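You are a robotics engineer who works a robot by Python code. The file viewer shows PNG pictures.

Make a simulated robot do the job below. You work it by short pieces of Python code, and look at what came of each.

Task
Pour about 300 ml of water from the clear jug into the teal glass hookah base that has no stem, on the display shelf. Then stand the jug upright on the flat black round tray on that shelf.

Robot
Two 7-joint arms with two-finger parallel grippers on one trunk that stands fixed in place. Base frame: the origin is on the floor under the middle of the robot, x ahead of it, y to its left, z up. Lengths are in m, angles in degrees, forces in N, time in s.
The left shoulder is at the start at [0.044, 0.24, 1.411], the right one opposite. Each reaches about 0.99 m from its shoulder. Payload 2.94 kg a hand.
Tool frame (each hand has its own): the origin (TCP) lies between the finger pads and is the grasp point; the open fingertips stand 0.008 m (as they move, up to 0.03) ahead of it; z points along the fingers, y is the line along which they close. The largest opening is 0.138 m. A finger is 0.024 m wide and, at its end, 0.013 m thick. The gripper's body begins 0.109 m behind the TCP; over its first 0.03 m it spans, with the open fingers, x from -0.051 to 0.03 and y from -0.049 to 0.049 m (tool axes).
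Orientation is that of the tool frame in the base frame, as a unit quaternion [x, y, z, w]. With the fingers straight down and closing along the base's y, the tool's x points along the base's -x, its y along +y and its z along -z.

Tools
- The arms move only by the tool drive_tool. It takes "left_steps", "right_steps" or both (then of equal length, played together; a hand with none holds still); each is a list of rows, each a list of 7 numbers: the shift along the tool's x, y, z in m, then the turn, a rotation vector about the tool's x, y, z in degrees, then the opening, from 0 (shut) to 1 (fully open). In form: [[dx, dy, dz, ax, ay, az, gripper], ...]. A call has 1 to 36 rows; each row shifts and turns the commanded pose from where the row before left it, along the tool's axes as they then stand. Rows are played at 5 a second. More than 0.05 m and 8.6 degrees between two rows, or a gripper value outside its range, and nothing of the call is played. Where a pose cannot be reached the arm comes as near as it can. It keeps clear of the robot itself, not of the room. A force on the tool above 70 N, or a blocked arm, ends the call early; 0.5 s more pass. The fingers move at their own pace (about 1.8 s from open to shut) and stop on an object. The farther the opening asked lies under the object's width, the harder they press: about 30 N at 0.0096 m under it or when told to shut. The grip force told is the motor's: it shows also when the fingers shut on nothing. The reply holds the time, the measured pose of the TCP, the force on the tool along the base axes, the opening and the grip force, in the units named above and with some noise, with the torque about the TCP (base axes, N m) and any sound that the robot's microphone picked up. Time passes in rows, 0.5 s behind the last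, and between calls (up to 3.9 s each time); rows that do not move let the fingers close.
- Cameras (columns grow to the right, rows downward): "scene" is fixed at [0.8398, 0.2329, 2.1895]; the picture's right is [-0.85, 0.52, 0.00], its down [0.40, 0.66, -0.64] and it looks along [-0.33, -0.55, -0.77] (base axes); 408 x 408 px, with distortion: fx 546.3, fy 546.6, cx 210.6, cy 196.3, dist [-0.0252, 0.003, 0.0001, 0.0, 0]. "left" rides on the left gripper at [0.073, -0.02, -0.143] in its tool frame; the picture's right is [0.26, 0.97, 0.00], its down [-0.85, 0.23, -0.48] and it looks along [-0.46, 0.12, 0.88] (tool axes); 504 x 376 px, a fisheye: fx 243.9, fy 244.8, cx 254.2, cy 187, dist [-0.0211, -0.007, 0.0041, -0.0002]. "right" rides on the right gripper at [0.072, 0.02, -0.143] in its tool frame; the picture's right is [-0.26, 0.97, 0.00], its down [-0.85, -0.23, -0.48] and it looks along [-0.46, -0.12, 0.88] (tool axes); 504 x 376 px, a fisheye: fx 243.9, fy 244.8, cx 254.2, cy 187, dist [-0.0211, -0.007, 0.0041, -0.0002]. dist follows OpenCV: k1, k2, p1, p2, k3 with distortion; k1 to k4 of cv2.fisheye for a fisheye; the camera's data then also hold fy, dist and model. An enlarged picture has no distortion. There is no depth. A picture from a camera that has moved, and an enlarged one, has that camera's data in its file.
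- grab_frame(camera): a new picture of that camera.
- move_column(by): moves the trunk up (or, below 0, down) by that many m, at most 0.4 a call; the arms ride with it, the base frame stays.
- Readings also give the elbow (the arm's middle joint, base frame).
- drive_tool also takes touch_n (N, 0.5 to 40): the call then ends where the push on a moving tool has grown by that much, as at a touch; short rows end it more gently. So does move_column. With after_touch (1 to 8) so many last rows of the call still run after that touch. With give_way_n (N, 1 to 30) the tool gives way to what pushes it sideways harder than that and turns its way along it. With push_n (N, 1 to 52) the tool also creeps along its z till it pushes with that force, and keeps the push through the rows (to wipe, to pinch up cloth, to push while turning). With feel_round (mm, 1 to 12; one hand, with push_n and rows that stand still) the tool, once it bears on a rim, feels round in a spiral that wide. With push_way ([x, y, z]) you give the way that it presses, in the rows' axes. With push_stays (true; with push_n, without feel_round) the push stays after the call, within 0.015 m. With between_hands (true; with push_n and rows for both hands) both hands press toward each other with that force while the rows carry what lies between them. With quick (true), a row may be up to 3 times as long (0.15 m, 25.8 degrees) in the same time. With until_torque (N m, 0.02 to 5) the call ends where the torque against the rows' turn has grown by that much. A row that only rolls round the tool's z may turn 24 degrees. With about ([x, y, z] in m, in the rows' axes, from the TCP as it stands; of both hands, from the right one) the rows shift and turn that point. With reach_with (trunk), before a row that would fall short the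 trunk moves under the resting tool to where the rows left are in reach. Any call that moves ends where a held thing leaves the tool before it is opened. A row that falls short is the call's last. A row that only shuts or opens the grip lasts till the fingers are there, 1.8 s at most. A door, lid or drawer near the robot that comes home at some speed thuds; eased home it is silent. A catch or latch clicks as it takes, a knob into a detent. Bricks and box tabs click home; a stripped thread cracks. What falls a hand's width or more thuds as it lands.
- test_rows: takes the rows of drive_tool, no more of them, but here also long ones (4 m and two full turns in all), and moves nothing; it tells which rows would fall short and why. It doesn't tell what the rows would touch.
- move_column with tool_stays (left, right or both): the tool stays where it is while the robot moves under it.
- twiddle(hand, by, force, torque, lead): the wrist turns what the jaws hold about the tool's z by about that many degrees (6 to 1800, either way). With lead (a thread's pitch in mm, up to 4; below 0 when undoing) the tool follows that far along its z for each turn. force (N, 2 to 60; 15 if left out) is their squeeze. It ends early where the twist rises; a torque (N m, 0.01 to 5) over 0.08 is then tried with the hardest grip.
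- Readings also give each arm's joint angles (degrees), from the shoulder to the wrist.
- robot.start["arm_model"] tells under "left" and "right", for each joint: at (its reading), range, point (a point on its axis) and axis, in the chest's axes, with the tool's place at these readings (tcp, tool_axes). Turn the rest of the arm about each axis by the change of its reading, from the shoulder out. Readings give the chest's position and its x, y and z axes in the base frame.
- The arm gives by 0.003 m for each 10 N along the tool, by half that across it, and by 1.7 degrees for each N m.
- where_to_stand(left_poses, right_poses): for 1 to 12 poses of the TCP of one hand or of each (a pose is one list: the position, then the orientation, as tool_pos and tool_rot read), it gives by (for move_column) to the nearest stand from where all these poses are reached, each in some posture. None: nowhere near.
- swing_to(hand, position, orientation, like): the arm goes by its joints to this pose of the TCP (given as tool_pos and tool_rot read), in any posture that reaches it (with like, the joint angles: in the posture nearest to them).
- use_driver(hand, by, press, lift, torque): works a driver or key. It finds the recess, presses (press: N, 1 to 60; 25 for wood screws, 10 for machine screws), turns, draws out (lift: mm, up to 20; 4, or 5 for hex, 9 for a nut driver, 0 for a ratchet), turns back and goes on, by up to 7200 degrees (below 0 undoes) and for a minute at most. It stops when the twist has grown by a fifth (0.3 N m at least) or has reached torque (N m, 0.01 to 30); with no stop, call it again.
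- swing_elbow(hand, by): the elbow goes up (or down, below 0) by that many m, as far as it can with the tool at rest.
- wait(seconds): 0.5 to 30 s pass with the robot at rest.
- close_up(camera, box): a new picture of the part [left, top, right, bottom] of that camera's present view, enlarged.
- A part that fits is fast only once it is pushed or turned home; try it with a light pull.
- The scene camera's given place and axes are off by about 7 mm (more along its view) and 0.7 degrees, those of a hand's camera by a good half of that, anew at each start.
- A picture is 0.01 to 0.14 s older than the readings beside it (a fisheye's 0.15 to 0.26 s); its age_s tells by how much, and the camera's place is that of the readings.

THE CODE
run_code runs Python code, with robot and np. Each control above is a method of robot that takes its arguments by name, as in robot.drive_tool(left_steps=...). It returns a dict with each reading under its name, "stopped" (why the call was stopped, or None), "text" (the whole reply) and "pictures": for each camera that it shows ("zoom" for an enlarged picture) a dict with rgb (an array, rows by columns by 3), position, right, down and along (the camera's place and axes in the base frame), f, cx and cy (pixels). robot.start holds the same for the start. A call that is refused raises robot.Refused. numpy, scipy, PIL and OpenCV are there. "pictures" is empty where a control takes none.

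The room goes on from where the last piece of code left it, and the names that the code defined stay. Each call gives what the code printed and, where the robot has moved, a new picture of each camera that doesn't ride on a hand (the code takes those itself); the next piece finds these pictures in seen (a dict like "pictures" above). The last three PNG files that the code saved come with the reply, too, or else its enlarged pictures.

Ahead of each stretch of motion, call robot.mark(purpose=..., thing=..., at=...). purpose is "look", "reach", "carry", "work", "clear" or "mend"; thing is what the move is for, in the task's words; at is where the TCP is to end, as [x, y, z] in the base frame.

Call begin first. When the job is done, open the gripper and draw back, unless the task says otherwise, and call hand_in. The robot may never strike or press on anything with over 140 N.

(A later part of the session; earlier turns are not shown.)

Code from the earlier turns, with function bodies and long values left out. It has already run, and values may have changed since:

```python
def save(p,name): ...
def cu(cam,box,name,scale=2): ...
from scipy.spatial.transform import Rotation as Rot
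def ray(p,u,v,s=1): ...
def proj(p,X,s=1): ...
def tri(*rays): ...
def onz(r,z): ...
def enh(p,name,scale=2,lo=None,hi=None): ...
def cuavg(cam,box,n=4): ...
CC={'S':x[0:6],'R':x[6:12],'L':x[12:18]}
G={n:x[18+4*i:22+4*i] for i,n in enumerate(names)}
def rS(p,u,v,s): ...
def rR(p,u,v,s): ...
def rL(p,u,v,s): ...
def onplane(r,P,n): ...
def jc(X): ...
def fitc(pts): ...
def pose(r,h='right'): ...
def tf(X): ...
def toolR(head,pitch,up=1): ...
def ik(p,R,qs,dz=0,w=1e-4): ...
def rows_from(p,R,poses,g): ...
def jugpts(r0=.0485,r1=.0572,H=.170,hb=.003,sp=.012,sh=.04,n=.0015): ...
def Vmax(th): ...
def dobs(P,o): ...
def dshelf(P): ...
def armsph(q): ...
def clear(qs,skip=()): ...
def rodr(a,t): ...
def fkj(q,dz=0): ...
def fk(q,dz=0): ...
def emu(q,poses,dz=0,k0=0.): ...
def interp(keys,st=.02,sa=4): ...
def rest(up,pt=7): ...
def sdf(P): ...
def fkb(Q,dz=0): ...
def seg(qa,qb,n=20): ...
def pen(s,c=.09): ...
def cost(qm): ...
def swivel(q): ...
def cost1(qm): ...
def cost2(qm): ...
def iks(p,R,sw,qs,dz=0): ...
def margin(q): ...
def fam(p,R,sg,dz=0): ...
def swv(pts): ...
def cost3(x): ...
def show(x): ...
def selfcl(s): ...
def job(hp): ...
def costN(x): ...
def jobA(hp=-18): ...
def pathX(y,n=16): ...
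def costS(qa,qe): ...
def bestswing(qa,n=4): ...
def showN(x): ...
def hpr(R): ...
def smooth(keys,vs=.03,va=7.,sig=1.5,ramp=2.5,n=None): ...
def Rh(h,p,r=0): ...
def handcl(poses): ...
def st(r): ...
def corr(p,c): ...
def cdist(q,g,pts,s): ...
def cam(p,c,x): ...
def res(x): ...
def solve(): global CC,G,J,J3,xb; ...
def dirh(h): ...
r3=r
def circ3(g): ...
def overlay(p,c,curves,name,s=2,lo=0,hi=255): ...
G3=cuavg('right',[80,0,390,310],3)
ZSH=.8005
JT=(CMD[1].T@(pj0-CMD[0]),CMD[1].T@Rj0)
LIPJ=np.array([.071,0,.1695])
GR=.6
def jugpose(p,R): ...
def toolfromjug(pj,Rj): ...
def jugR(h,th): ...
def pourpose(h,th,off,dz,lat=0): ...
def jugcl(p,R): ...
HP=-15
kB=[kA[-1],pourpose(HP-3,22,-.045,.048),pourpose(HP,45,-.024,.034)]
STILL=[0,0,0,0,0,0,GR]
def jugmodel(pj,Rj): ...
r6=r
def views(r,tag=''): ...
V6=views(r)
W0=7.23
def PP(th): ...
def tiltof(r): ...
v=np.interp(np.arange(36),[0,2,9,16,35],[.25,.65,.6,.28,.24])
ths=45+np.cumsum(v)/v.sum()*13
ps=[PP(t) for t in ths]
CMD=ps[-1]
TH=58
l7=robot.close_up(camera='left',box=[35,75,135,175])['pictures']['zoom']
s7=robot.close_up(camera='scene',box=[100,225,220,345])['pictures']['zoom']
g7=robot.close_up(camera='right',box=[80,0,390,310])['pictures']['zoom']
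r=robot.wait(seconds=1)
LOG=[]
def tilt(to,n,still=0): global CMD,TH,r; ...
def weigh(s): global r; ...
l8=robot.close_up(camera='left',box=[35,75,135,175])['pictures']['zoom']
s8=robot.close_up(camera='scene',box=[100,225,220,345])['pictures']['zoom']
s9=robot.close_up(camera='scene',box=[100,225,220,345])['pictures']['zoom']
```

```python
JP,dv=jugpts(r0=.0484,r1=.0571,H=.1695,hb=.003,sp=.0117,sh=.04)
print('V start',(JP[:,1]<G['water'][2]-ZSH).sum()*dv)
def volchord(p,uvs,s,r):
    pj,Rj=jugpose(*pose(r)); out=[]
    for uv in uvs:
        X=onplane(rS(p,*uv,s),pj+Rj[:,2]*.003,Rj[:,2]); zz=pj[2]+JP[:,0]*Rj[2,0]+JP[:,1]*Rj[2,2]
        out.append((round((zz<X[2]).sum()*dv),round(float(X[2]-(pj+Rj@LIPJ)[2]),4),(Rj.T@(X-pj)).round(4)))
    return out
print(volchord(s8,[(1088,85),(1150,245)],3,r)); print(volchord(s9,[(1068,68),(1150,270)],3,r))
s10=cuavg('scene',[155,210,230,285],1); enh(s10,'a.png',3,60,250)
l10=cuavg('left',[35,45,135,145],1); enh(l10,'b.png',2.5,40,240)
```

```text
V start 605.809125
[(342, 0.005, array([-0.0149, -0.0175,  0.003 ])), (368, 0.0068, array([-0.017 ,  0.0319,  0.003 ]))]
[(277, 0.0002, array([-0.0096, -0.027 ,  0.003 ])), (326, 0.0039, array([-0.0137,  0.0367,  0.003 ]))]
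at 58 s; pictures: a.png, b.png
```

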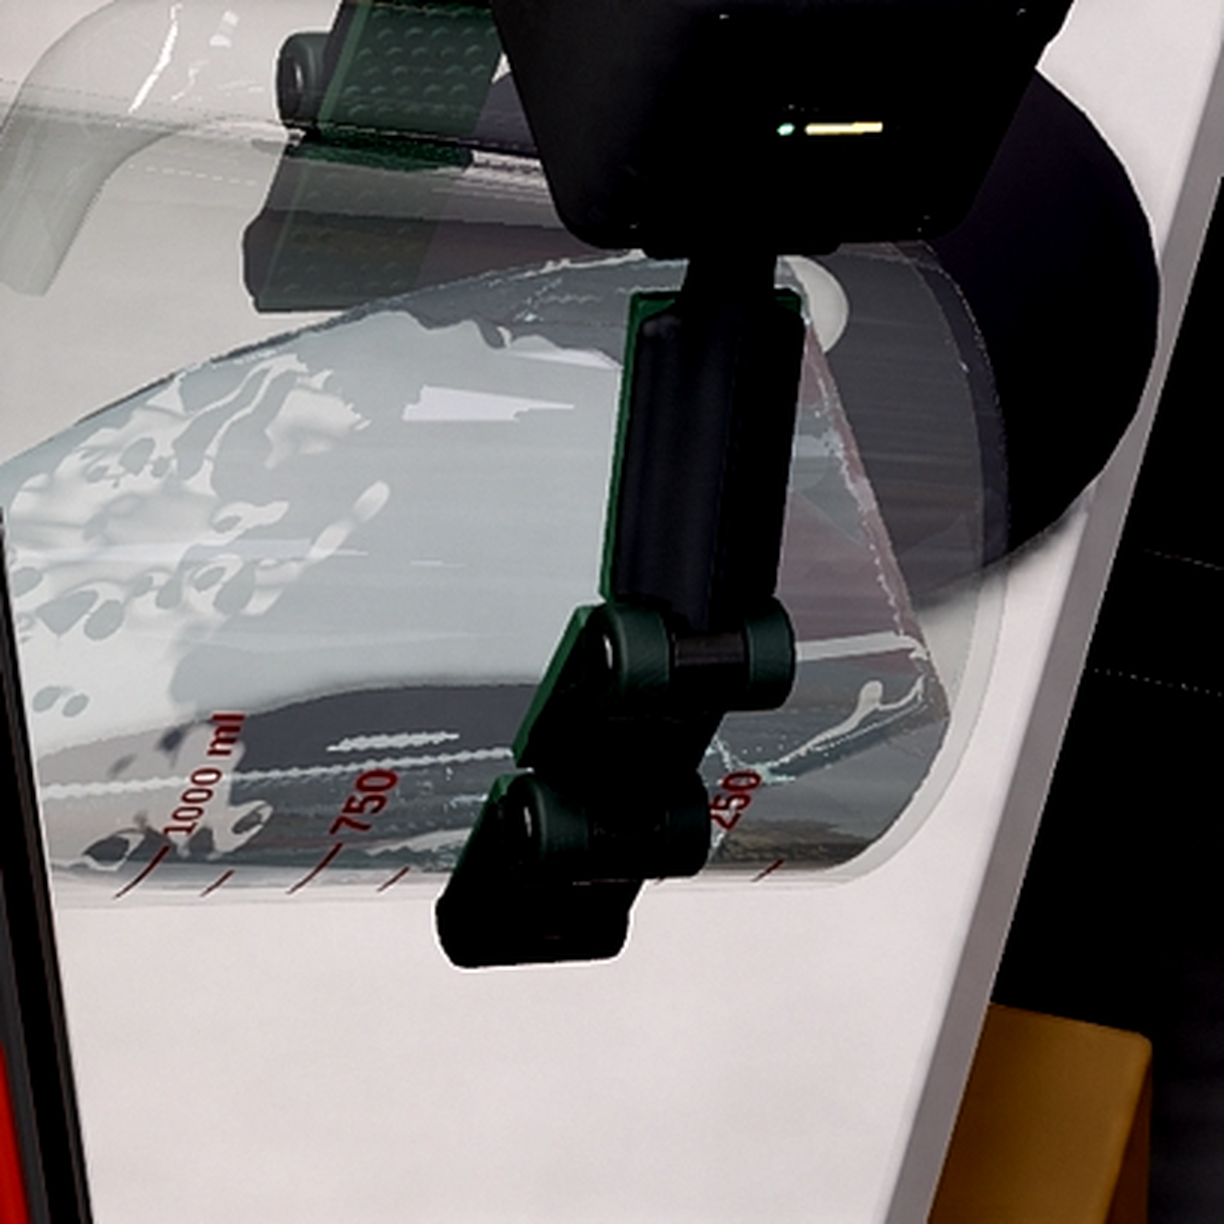

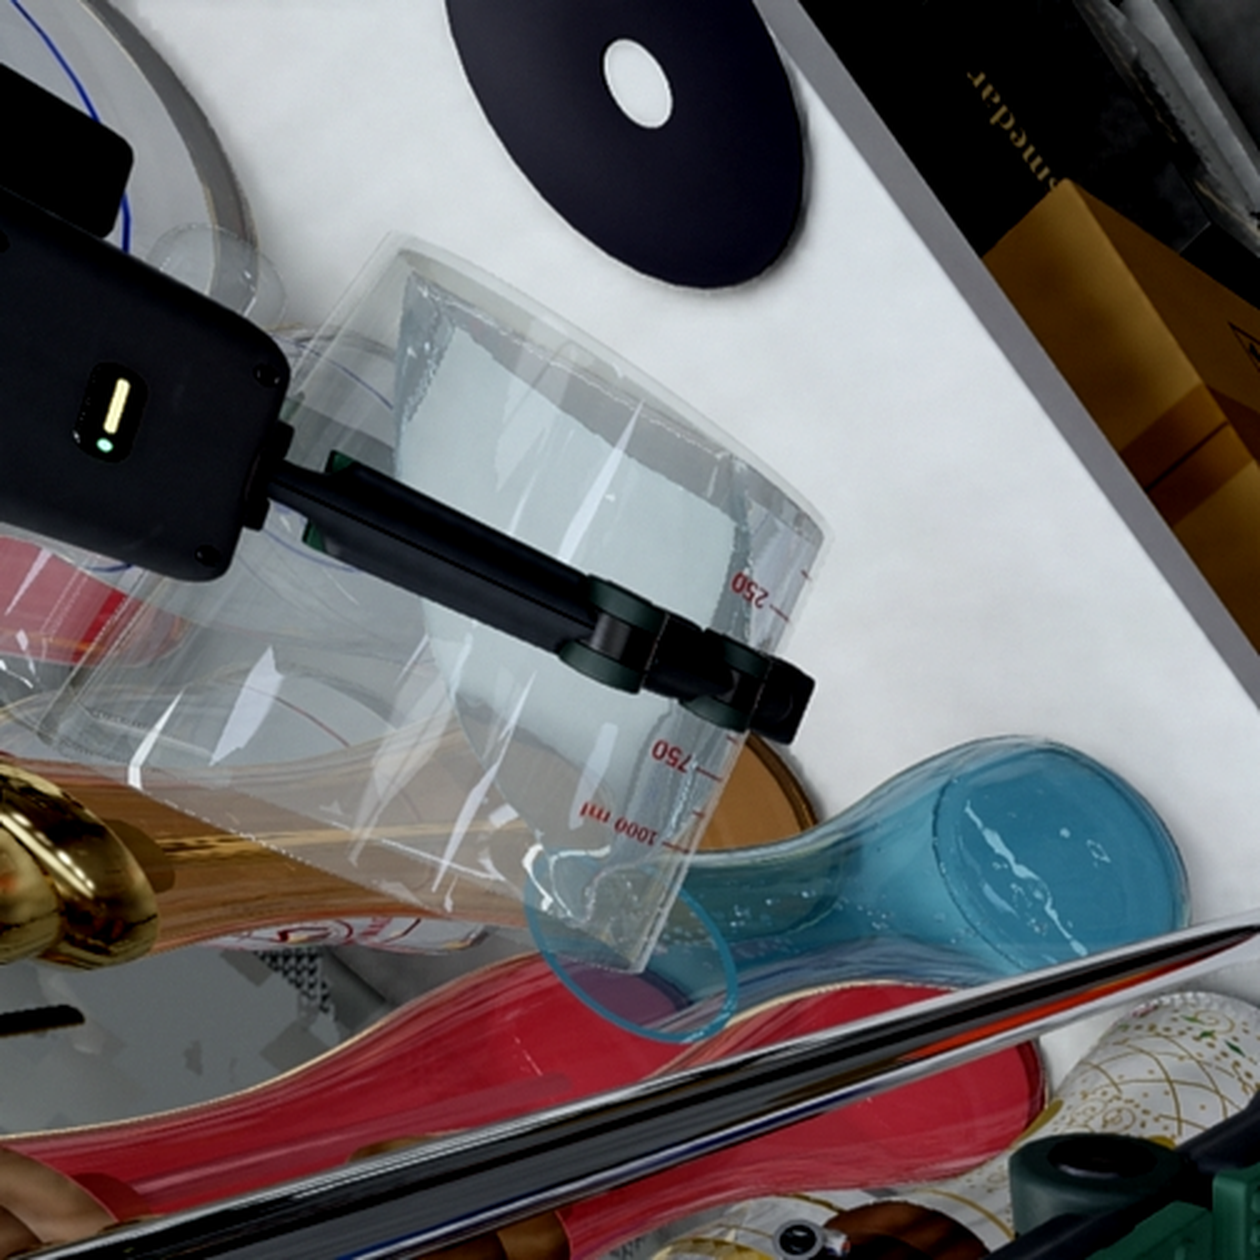

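```python
def outline(pj,Rj,zl):
    a=np.linspace(-np.pi,np.pi,361); k=(.0571-.0484)/.1695; c=Rj[2,0]*np.cos(a)+Rj[2,1]*np.sin(a)
    h=(zl-pj[2]-.0484*c)/(Rj[2,2]+k*c); rr=.0484+k*h; m=(h>.002)&(h<.17)
    return (np.c_[rr*np.cos(a),rr*np.sin(a),h]@Rj.T+pj)[m]
def fitlevel(p,c,s,pts,pr):
    pj,Rj=jugpose(*pr); zlip=(pj+Rj@LIPJ)[2]; q=corr(p,CC[c]); best=[]
    for dz in np.arange(-.04,.02,.0001):
        O=outline(pj,Rj,zlip+dz)
        if len(O)<10: continue
        C=proj(q,O,s); best.append((np.sqrt((np.linalg.norm(np.array(pts)[:,None]-C,axis=-1).min(1)**2).mean()),dz))
    e,dz=min(best); zz=pj[2]+JP[:,0]*Rj[2,0]+JP[:,1]*Rj[2,2]
    return round(e,1),round(dz,4),round((zz<zlip+dz).sum()*dv)
print(fitlevel(s10,'S',3,[(100,412),(200,365),(300,328),(400,297),(500,272),(600,256)],pose(r)))
print(fitlevel(l10,'L',2.5,[(412,268),(397,400),(400,490),(425,640),(455,715)],pose(r)))
print(fitlevel(l10,'L',2.5,[(735,455),(750,530),(742,590)],pose(r)))
X=tri(rS(s10,948,715,3),rL(l10,735,455,2.5)); pj,Rj=jugpose(*pose(r)); print(X,Rj.T@(X[0]-pj))
print('check at 45 deg, full:',fitlevel(V6[1],'S',3,[(680,212),(760,140),(860,92),(1000,48)],pose(r6)),fitlevel(V6[1],'S',3,[(720,445),(850,488),(1000,497)],pose(r6)),fitlevel(V6[2],'L',2.5,[(293,170),(315,320),(390,470),(490,560),(590,587)],pose(r6)),fitlevel(V6[0],'R',2.5,[(546,700),(580,580),(720,487),(850,540),(935,680),(960,820),(900,1000),(790,1043),(660,990)],pose(r6)))
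g10=cuavg('right',[160,70,360,310],2); enh(g10,'a.png',2.5,60,230)
```

```text
(np.float64(4.3), np.float64(0.0051), 343)
(np.float64(3.3), np.float64(0.0067), 367)
(np.float64(4.3), np.float64(0.0105), 426)
(array([ 0.4602, -0.3848,  1.1073]), [0.0021, 0.0021]) [-0.0135  0.0408  0.0032]
check at 45 deg, full: (np.float64(2.7), np.float64(-0.0164), 587) (np.float64(5.3), np.float64(-0.0171), 579) (np.float64(4.3), np.float64(-0.0144), 612) (np.float64(10.9), np.float64(-0.0145), 610)
at 62 s; pictures: a.png
```

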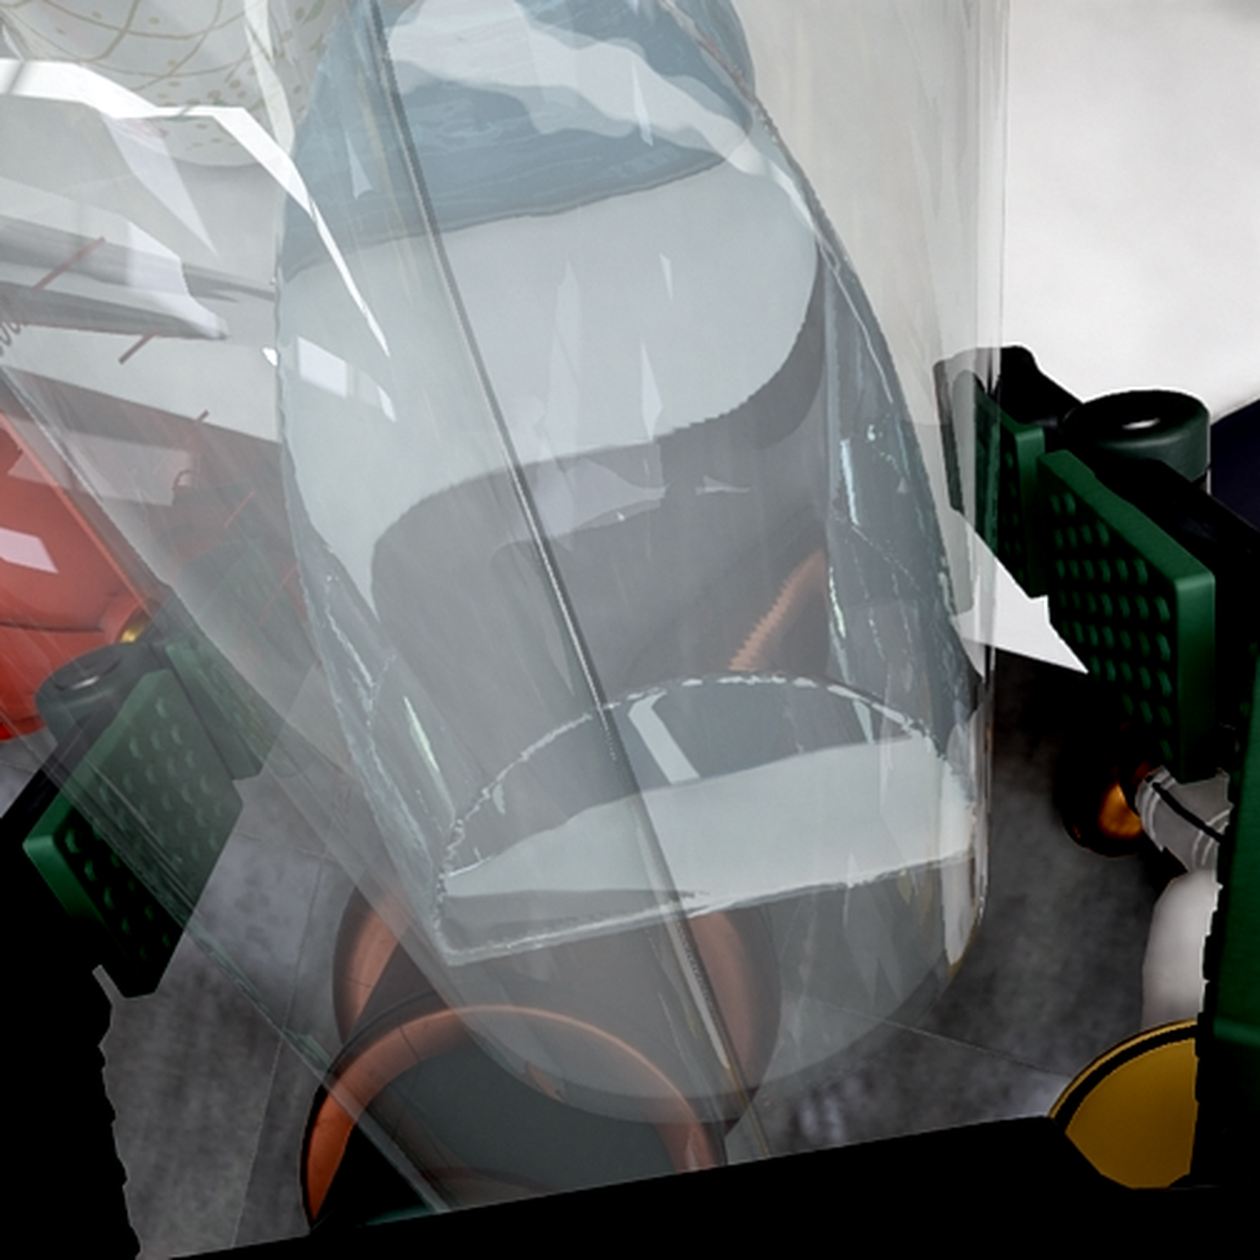

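```python
def chordR(p,uvs,s,pr,hb=.003):
    pj,Rj=jugpose(*pr); out=[]; zz=pj[2]+JP[:,0]*Rj[2,0]+JP[:,1]*Rj[2,2]
    for uv in uvs:
        X=onplane(rR(p,*uv,s),pj+Rj[:,2]*hb,Rj[:,2]); out.append((round((zz<X[2]).sum()*dv),(Rj.T@(X-pj))[:2].round(4)))
    return out
print(chordR(g10,[(452,965),(712,912),(972,858)],2.5,pose(r)))
print('bottom circle',fitc([c[1] for c in chordR(g10,[(440,900),(470,810),(560,730),(740,678),(880,703),(960,780),(975,860),(930,990),(850,1055),(700,1098),(560,1070),(452,965)],2.5,pose(r))]))
weigh(3)
g11=cuavg('right',[160,70,360,310],1); enh(g11,'a.png',2.5,60,230)
```

```text
[(304, array([-0.012 ,  0.0456])), (302, array([-0.0118, -0.001 ])), (297, array([-0.0113, -0.045 ]))]
bottom circle [0.0026 0.0003 0.0476]
  t 68.9 tilt 64.2 out 227 ml
at 69 s; pictures: scene, a.png
```

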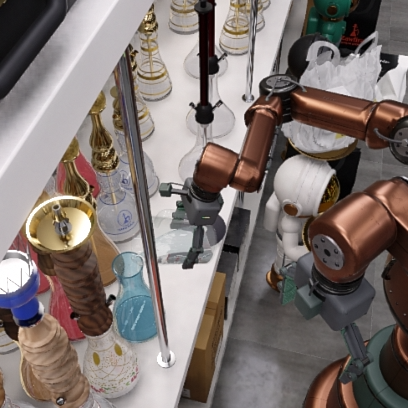

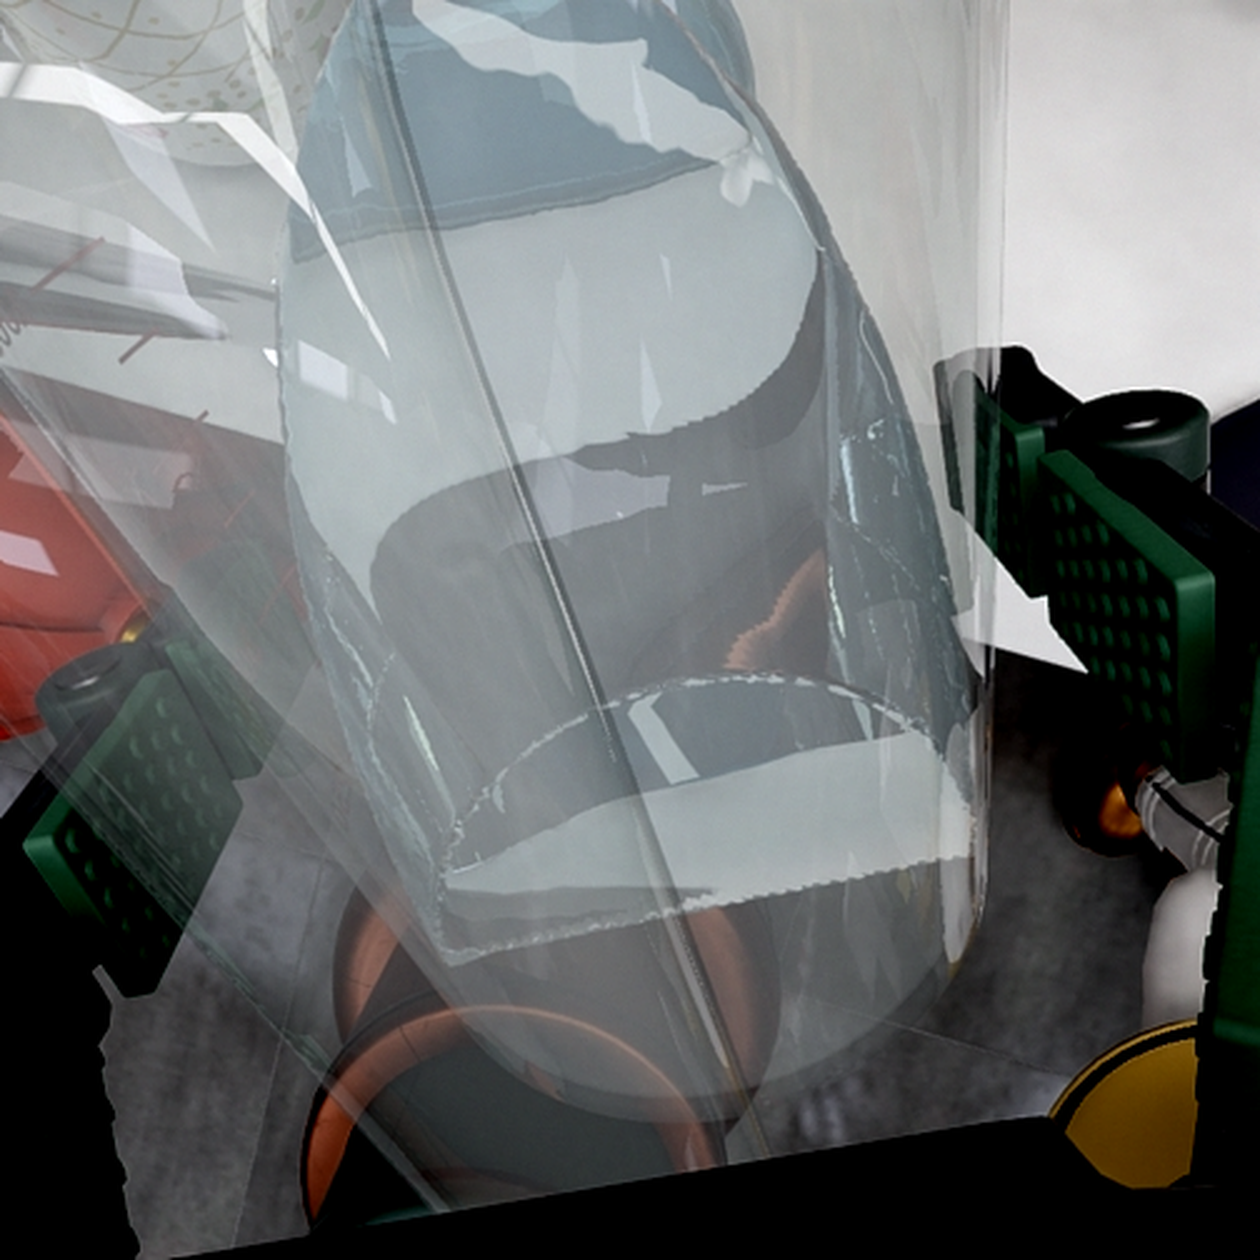

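```python
tilt(67.2,12); t1=r['time']
for i in range(5):
    weigh(1.5)
    model=lambda t:318-86*np.exp(-(t-t1+1.3)/5)
    resid=[ml-model(t) for t,th,ml,s in LOG if t>t1]; est=model(r['time'])+sum(resid)/(len(resid)+1.5); print('   est',round(est))
    if est>=286: break
v=np.interp(np.arange(20),[0,2,13,19],[.5,1.4,1.4,.2]); ths=TH+np.cumsum(v)/v.sum()*(45-TH); ps=[PP(t) for t in ths]
r=robot.drive_tool(right_steps=rows_from(*CMD,ps,GR)); CMD=ps[-1]; TH=45; st(r)
weigh(3); r12=r
```

```text
tilt 66.97 74.7 None [0.5, 0.0, -4.2]
  t 76.2 tilt 67.0 out 242 ml
   est 261
  t 77.8 tilt 67.0 out 275 ml
   est 276
  t 79.3 tilt 67.0 out 287 ml
   est 287
t 83.5 stop None p [ 0.5003 -0.437   1.0959] hpr [-15.5  53.2  -0.5] F [0.7, 1.1, -5.5] T [-0.02, -0.04, 0.02] gap 0.1087 28.4 
   q [   2.2   69.7  -15.3  136.2   33.1  -79.5 -114.7] sw 253 elbow [0.0635, -0.5965, 1.2462] chest [0.0032, 0.0002, 1.3811]
  t 86.5 tilt 45.2 out 304 ml
at 86 s; pictures: scene
```

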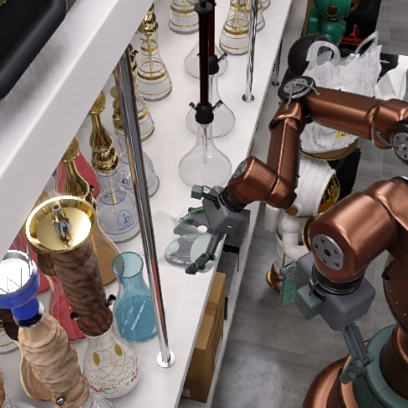

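```python
g12=cuavg('right',[80,0,390,310],2); s12=cuavg('scene',[100,205,240,345],2); l12=cuavg('left',[35,55,135,155],2)
enh(g12,'a.png',2.5,30,230); enh(s12,'b.png',3,30,250); enh(l12,'c.png',2.5,30,240)
```

```text
at 86 s; pictures: a.png, b.png, c.png
```

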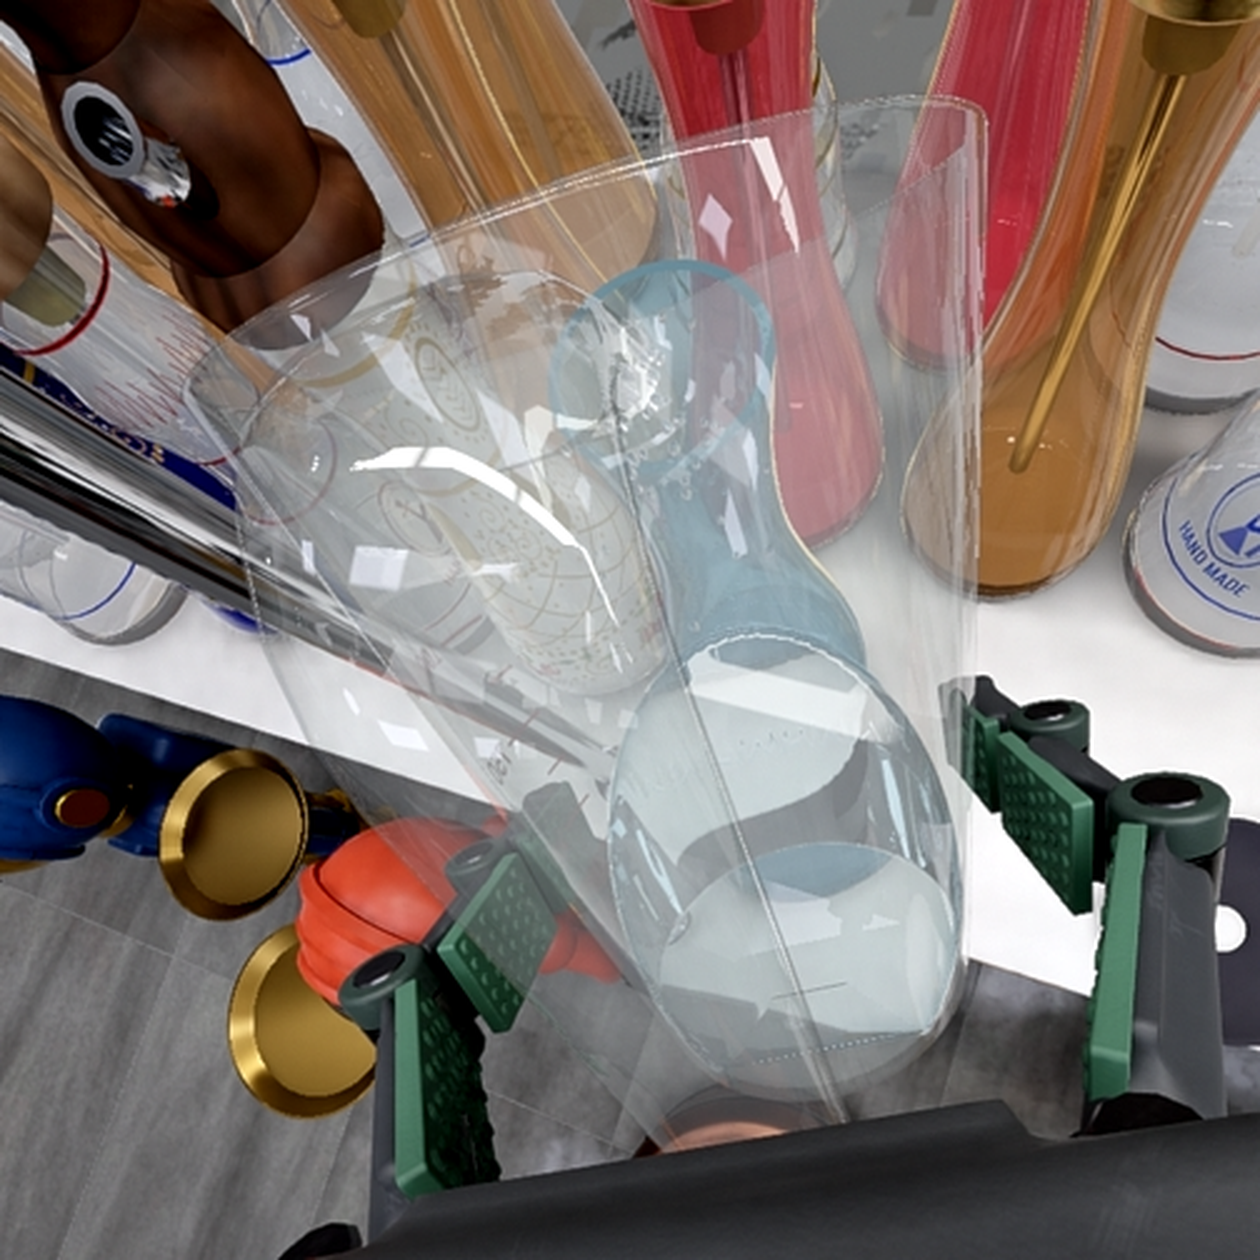

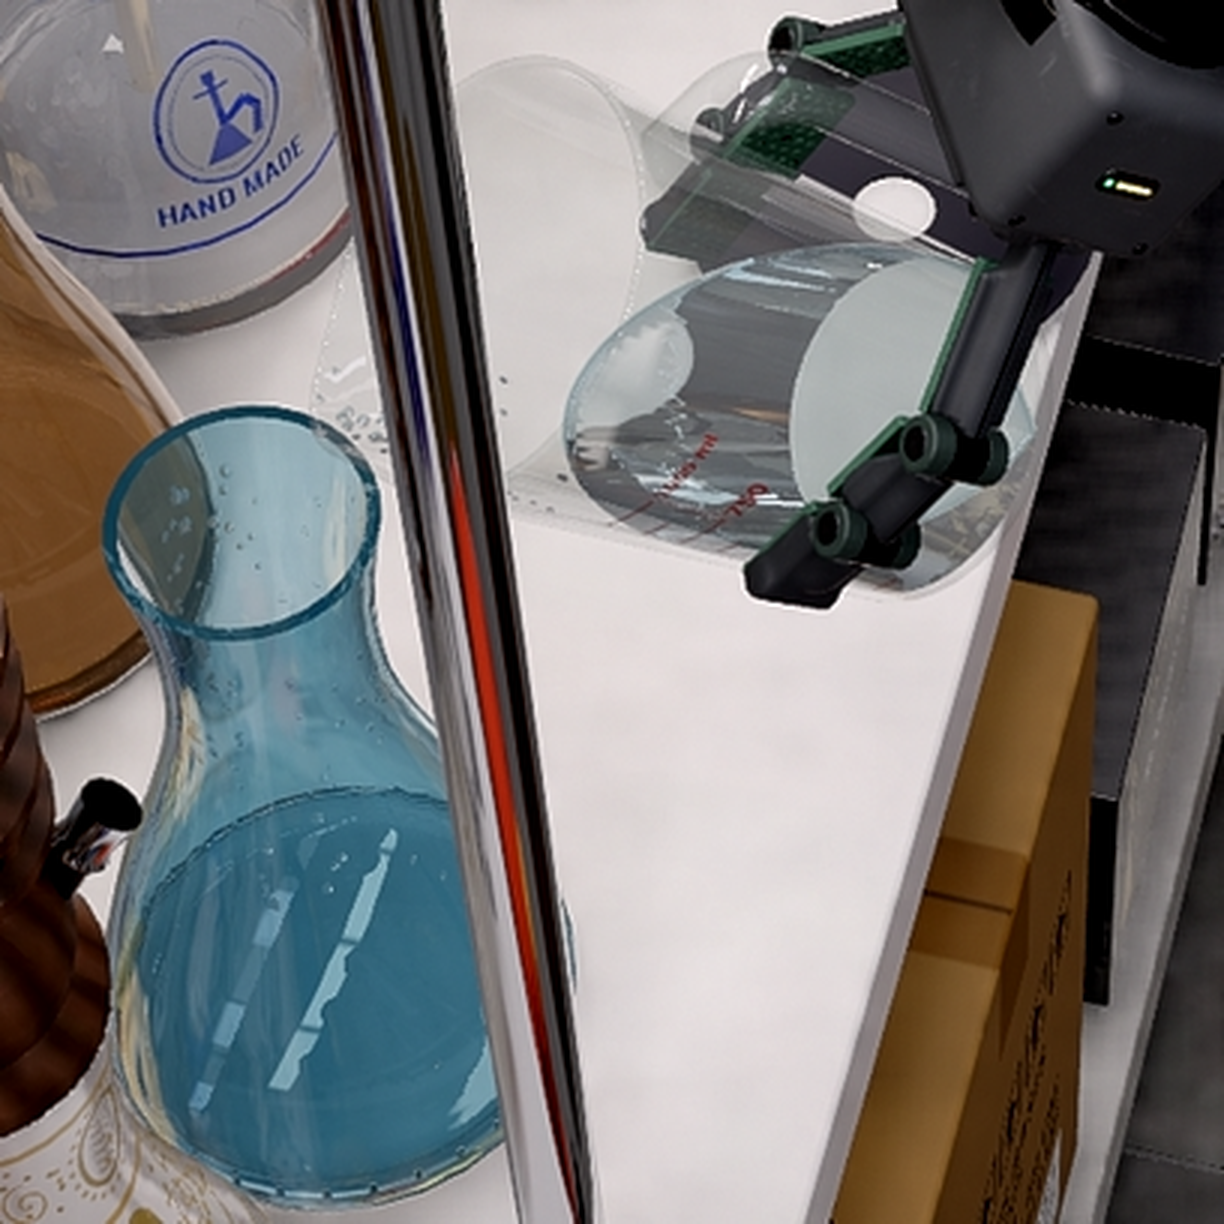

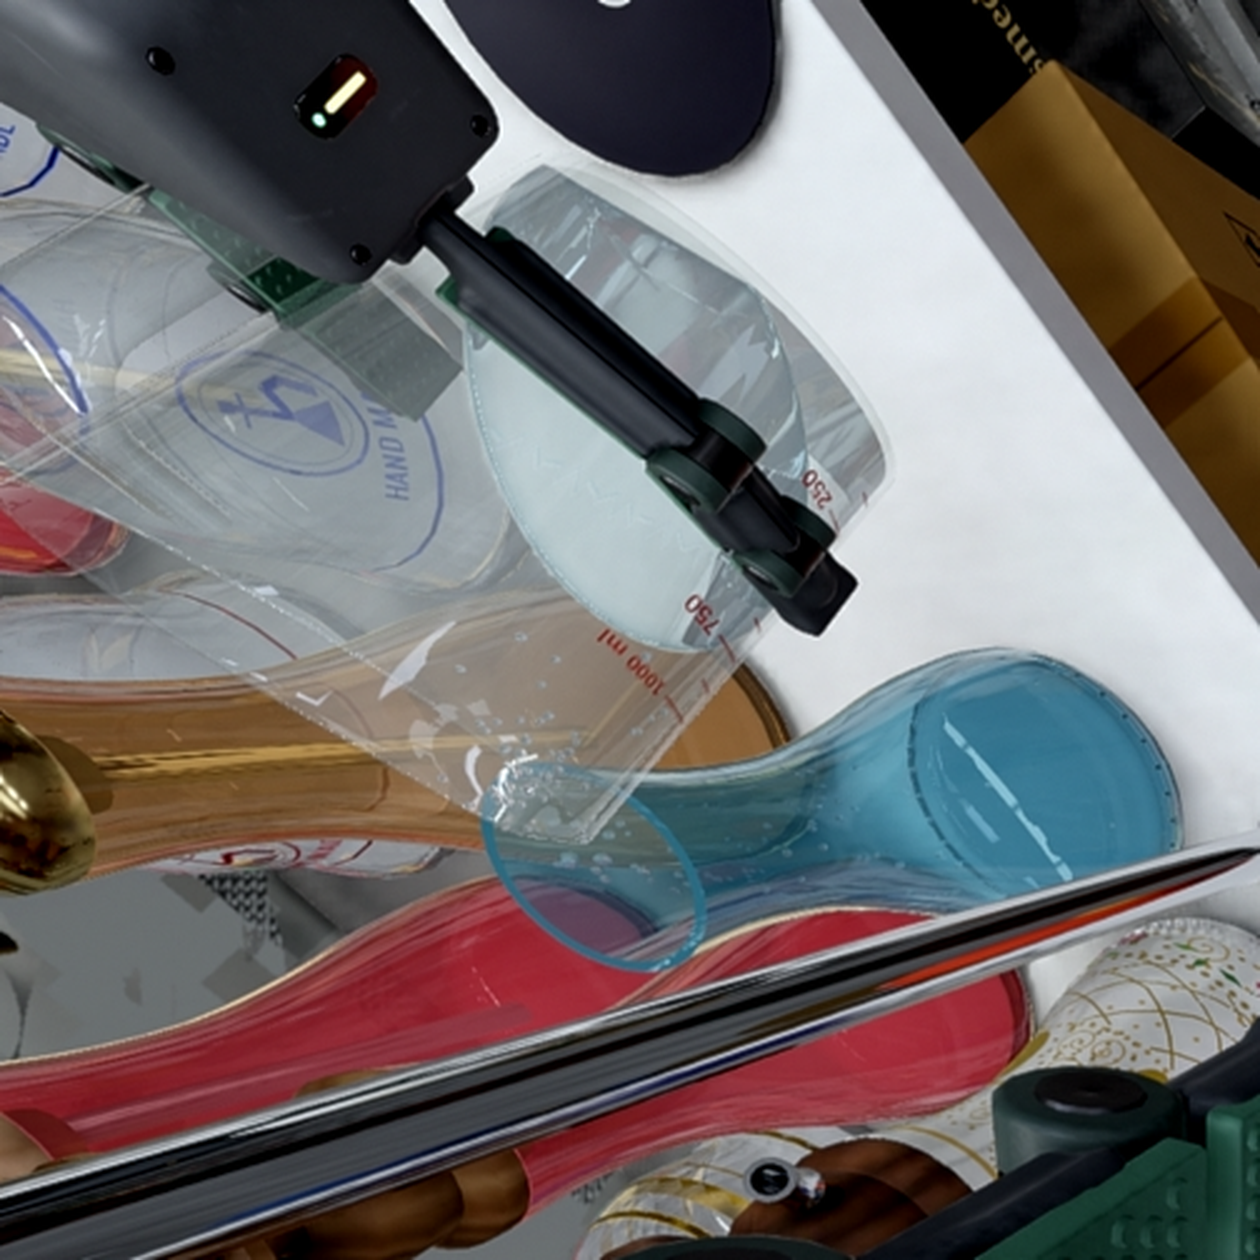

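```python
def fitlevel(p,c,s,pts,pr):
    pj,Rj=jugpose(*pr); zlip=(pj+Rj@LIPJ)[2]; q=corr(p,CC[c]); best=[]
    for dz in np.arange(-.15,.02,.0001):
        O=outline(pj,Rj,zlip+dz)
        if len(O)<10: continue
        C=proj(q,O,s); best.append((np.sqrt((np.linalg.norm(np.array(pts)[:,None]-C,axis=-1).min(1)**2).mean()),dz))
    e,dz=min(best); zz=pj[2]+JP[:,0]*Rj[2,0]+JP[:,1]*Rj[2,2]
    return round(float(e),1),round(float(dz),4),round((zz<zlip+dz).sum()*dv)
# in-hand turn: camera fixed in the tool frame
def toolcam(p):
    q=dict(p); pr=pose(r3); q['position']=pr[1].T@(G3['position']-pr[0])
    for k in('right','down','along'): q[k]=pr[1].T@G3[k]
    return corr(q,CC['R'])
def lagfit(p,pts):
    q=toolcam(p); out=[]
    for a in np.arange(-3,3,.05):
        Ry=Rot.from_euler('y',a,degrees=True).as_matrix(); aa=np.linspace(1.9,4.4,1500)
        C=proj(q,(np.c_[.0594*np.cos(aa),.0594*np.sin(aa),np.full(1500,.1695)]@JT[1].T+JT[0])@Ry.T,2.5)
        out.append((np.linalg.norm(np.array(pts)[:,None]-C,axis=-1).min(1).mean(),a))
    return min(out)
l0_=lagfit(G3,[(400,226),(560,164),(750,112)]); l1_=lagfit(g12,[(400,243),(560,180),(750,121)]); print(l0_,l1_)
Ry=Rot.from_euler('y',l1_[1]-l0_[1],degrees=True).as_matrix(); JT0=JT; JT=(Ry@JT[0],Ry@JT[1]); print('tilt now',tiltof(r12))
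print('full: 587/579 S, 612 L, 610 R')
print(fitlevel(s12,'S',3,[(563,425),(590,360),(660,298),(750,260),(850,241),(600,500),(680,537)],pose(r12)),fitlevel(l12,'L',2.5,[(466,370),(490,480),(550,585),(630,640),(710,652),(806,450),(785,350)],pose(r12)),fitlevel(g12,'R',2.5,[(608,820),(635,705),(690,650),(750,633),(850,665),(925,760),(960,880),(640,970)],pose(r12)))
HT=-35; pT_=np.r_[G['tray'][:2],.8025]
kC=[CMD,pourpose(HP-1,30,-.048,.044),toolfromjug(np.array([.44,-.5,.94]),jugR(-23,8)),toolfromjug(pT_+[.008,.012,.05],jugR(HT,0)),toolfromjug(pT_+[0,0,.012],jugR(HT,0))]
ps=smooth(kC,vs=.016,va=2.6,sig=1.5,ramp=5); print(len(ps))
for p,R in ps[::3]: print(p.round(3),hpr(R).round(1),jugcl(p,R))
end=toolfromjug(pT_,jugR(HT,0)); back=(end[0]-.15*dirh(HT)+[0,0,.03],end[1])
qs,er=emu(np.array(r['right_joint angles']),ps+interp([ps[-1],end,back]),k0=.04); print(qs[::5].round(),clear(qs[::2],skip=('jug','handle')))
print(robot.test_rows(right_steps=rows_from(*CMD,ps[1::2]+[end,back],GR))['text'])
```

```text
(np.float64(1.3544995824264368), np.float64(-1.5000000000000053)) (np.float64(1.097441354417853), np.float64(-0.05000000000001048))
tilt now 43.71461689387274
full: 587/579 S, 612 L, 610 R
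(3.6, -0.0437, 305) (3.9, -0.0424, 319) (5.7, -0.0434, 308)
34
[ 0.5   -0.437  1.095] [-15.   52.7  -0. ] {'teal': 0.025, 'pole': 0.064, 'white': 0.098, 'amber': 0.135}
[ 0.496 -0.435  1.089] [-15.3  49.   -0. ] {'teal': 0.028, 'pole': 0.066, 'white': 0.104, 'amber': 0.14}
[ 0.489 -0.434  1.077] [-16.1  41.7  -0.1] {'teal': 0.035, 'pole': 0.074, 'white': 0.116, 'amber': 0.149}
[ 0.478 -0.448  1.058] [-17.8  34.3  -0.3] {'teal': 0.041, 'pole': 0.097, 'white': 0.139, 'amber': 0.149}
[ 0.465 -0.472  1.035] [-20.1  27.1  -0.4] {'teal': 0.055, 'pole': 0.129, 'white': 0.168, 'amber': 0.143}
[ 0.45  -0.498  1.011] [-22.5  19.9  -0.2] {'teal': 0.08, 'pole': 0.164, 'white': 0.2, 'amber': 0.139}
[ 0.427 -0.531  0.988] [-25.4  15.9  -0.1] {'teal': 0.116, 'pole': 0.207, 'white': 0.241, 'amber': 0.14}
[ 0.402 -0.564  0.967] [-28.3  14.   -0.2] {'teal': 0.14, 'pole': 0.249, 'white': 0.282, 'amber': 0.148}
[ 0.377 -0.597  0.947] [-31.1  12.1  -0.2] {'teal': 0.169, 'pole': 0.292, 'white': 0.325, 'amber': 0.164}
[ 0.352 -0.63   0.924] [-33.8  10.3  -0.1] {'teal': 0.201, 'pole': 0.333, 'white': 0.365, 'amber': 0.187}
[ 0.338 -0.65   0.893] [-34.9   9.5  -0. ] {'teal': 0.222, 'pole': 0.356, 'white': 0.384, 'amber': 0.197}
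[ 0.334 -0.655  0.88 ] [-35.    9.4   0. ] {'teal': 0.226, 'pole': 0.361, 'white': 0.389, 'amber': 0.199}
[[   2.   70.  -15.  136.   32.  -78. -115.]
 [  -5.   67.  -19.  137.   15.  -72. -110.]
 [ -16.   59.  -20.  131.  -13.  -61. -103.]
 [ -25.   47.  -15.  118.  -41.  -45.  -91.]
 [ -31.   39.   -7.  107.  -62.  -33.  -74.]
 [ -34.   36.   -1.   96.  -83.  -29.  -52.]
 [ -33.   39.   -3.   84.  -96.  -35.  -32.]
 [ -33.   39.   -6.   82.  -99.  -38.  -27.]
 [ -45.   38.   -8.   92. -100.  -44.  -29.]] {'black1': 0.052, 'shelf': 0.056, 'pole': 0.093, 'teal': 0.117}
every row is in reach
at 86 s; pictures: scene
```

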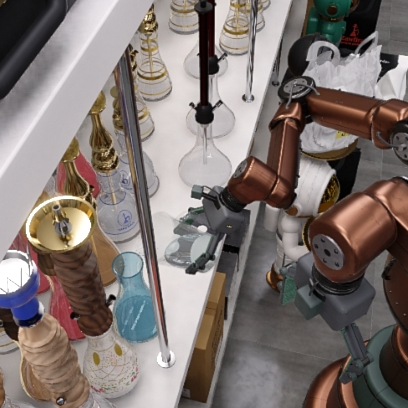

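```python
HT=-38
kC=[CMD,pourpose(HP-1,30,-.048,.044),toolfromjug(np.array([.44,-.5,.94]),jugR(-24,8)),toolfromjug(pT_+[.006,.009,.048],jugR(HT,0)),toolfromjug(pT_+[0,0,.007],jugR(HT,0))]
ps=smooth(kC,vs=.016,va=2.6,sig=1.5,ramp=5); end=toolfromjug(pT_,jugR(HT,0))
rows=rows_from(*CMD,ps,GR); assert robot.test_rows(right_steps=rows)['text'].startswith('every')
robot.mark(purpose='carry',thing='clear jug onto the flat black round tray',at=end[0].tolist())
r=robot.drive_tool(right_steps=rows); CMD=ps[-1]; st(r); assert r['stopped'] is None
ps=[(CMD[0]-[0,0,z],CMD[1]) for z in np.r_[.0013,.0026,.0038,np.arange(.0048,.0112,.0006)]]
r=robot.drive_tool(right_steps=rows_from(*CMD,ps,GR),touch_n=3); st(r); print(end[0],jugpose(*pose(r))[0],tiltof(r))
s13=cuavg('scene',[155,175,255,275],2); enh(s13,'a.png',3,10,250)
g13=cuavg('right',[80,0,390,310],2); enh(g13,'b.png',2.5,10,230)
```

```text
t 93.5 stop None p [ 0.3335 -0.6554  0.8741] hpr [-38.    9.8   0.1] F [0.4, 0.4, -3.6] T [0.04, -0.02, 0.0] gap 0.1087 28.6 
   q [ -31.6   32.5    1.5   82.1 -100.5  -32.1  -31.9] sw 256 elbow [-0.1511, -0.4418, 1.1077] chest [0.003, 0.0002, 1.3817]
t 95.2 stop stopped in row 6 (right hand): the force on the tool changed by as much as was asked; the commanded pose now lies on the row's line, as far along as the tool got p [ 0.3333 -0.6548  0.8717] hpr [-37.9   9.6   0.1] F [-1.2, 0.9, -2.5] T [-0.03, -0.08, 0.01] gap 0.1087 28.4 
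   q [ -31.2   32.7    1.1   81.2 -101.1  -32.7  -30.9] sw 257 elbow [-0.148, -0.4394, 1.1074] chest [0.0029, 0.0003, 1.3817]
[ 0.3343 -0.6551  0.8682] [ 0.3336 -0.655   0.806 ] 0.1854190850808549
at 95 s; pictures: scene, a.png, b.png
```

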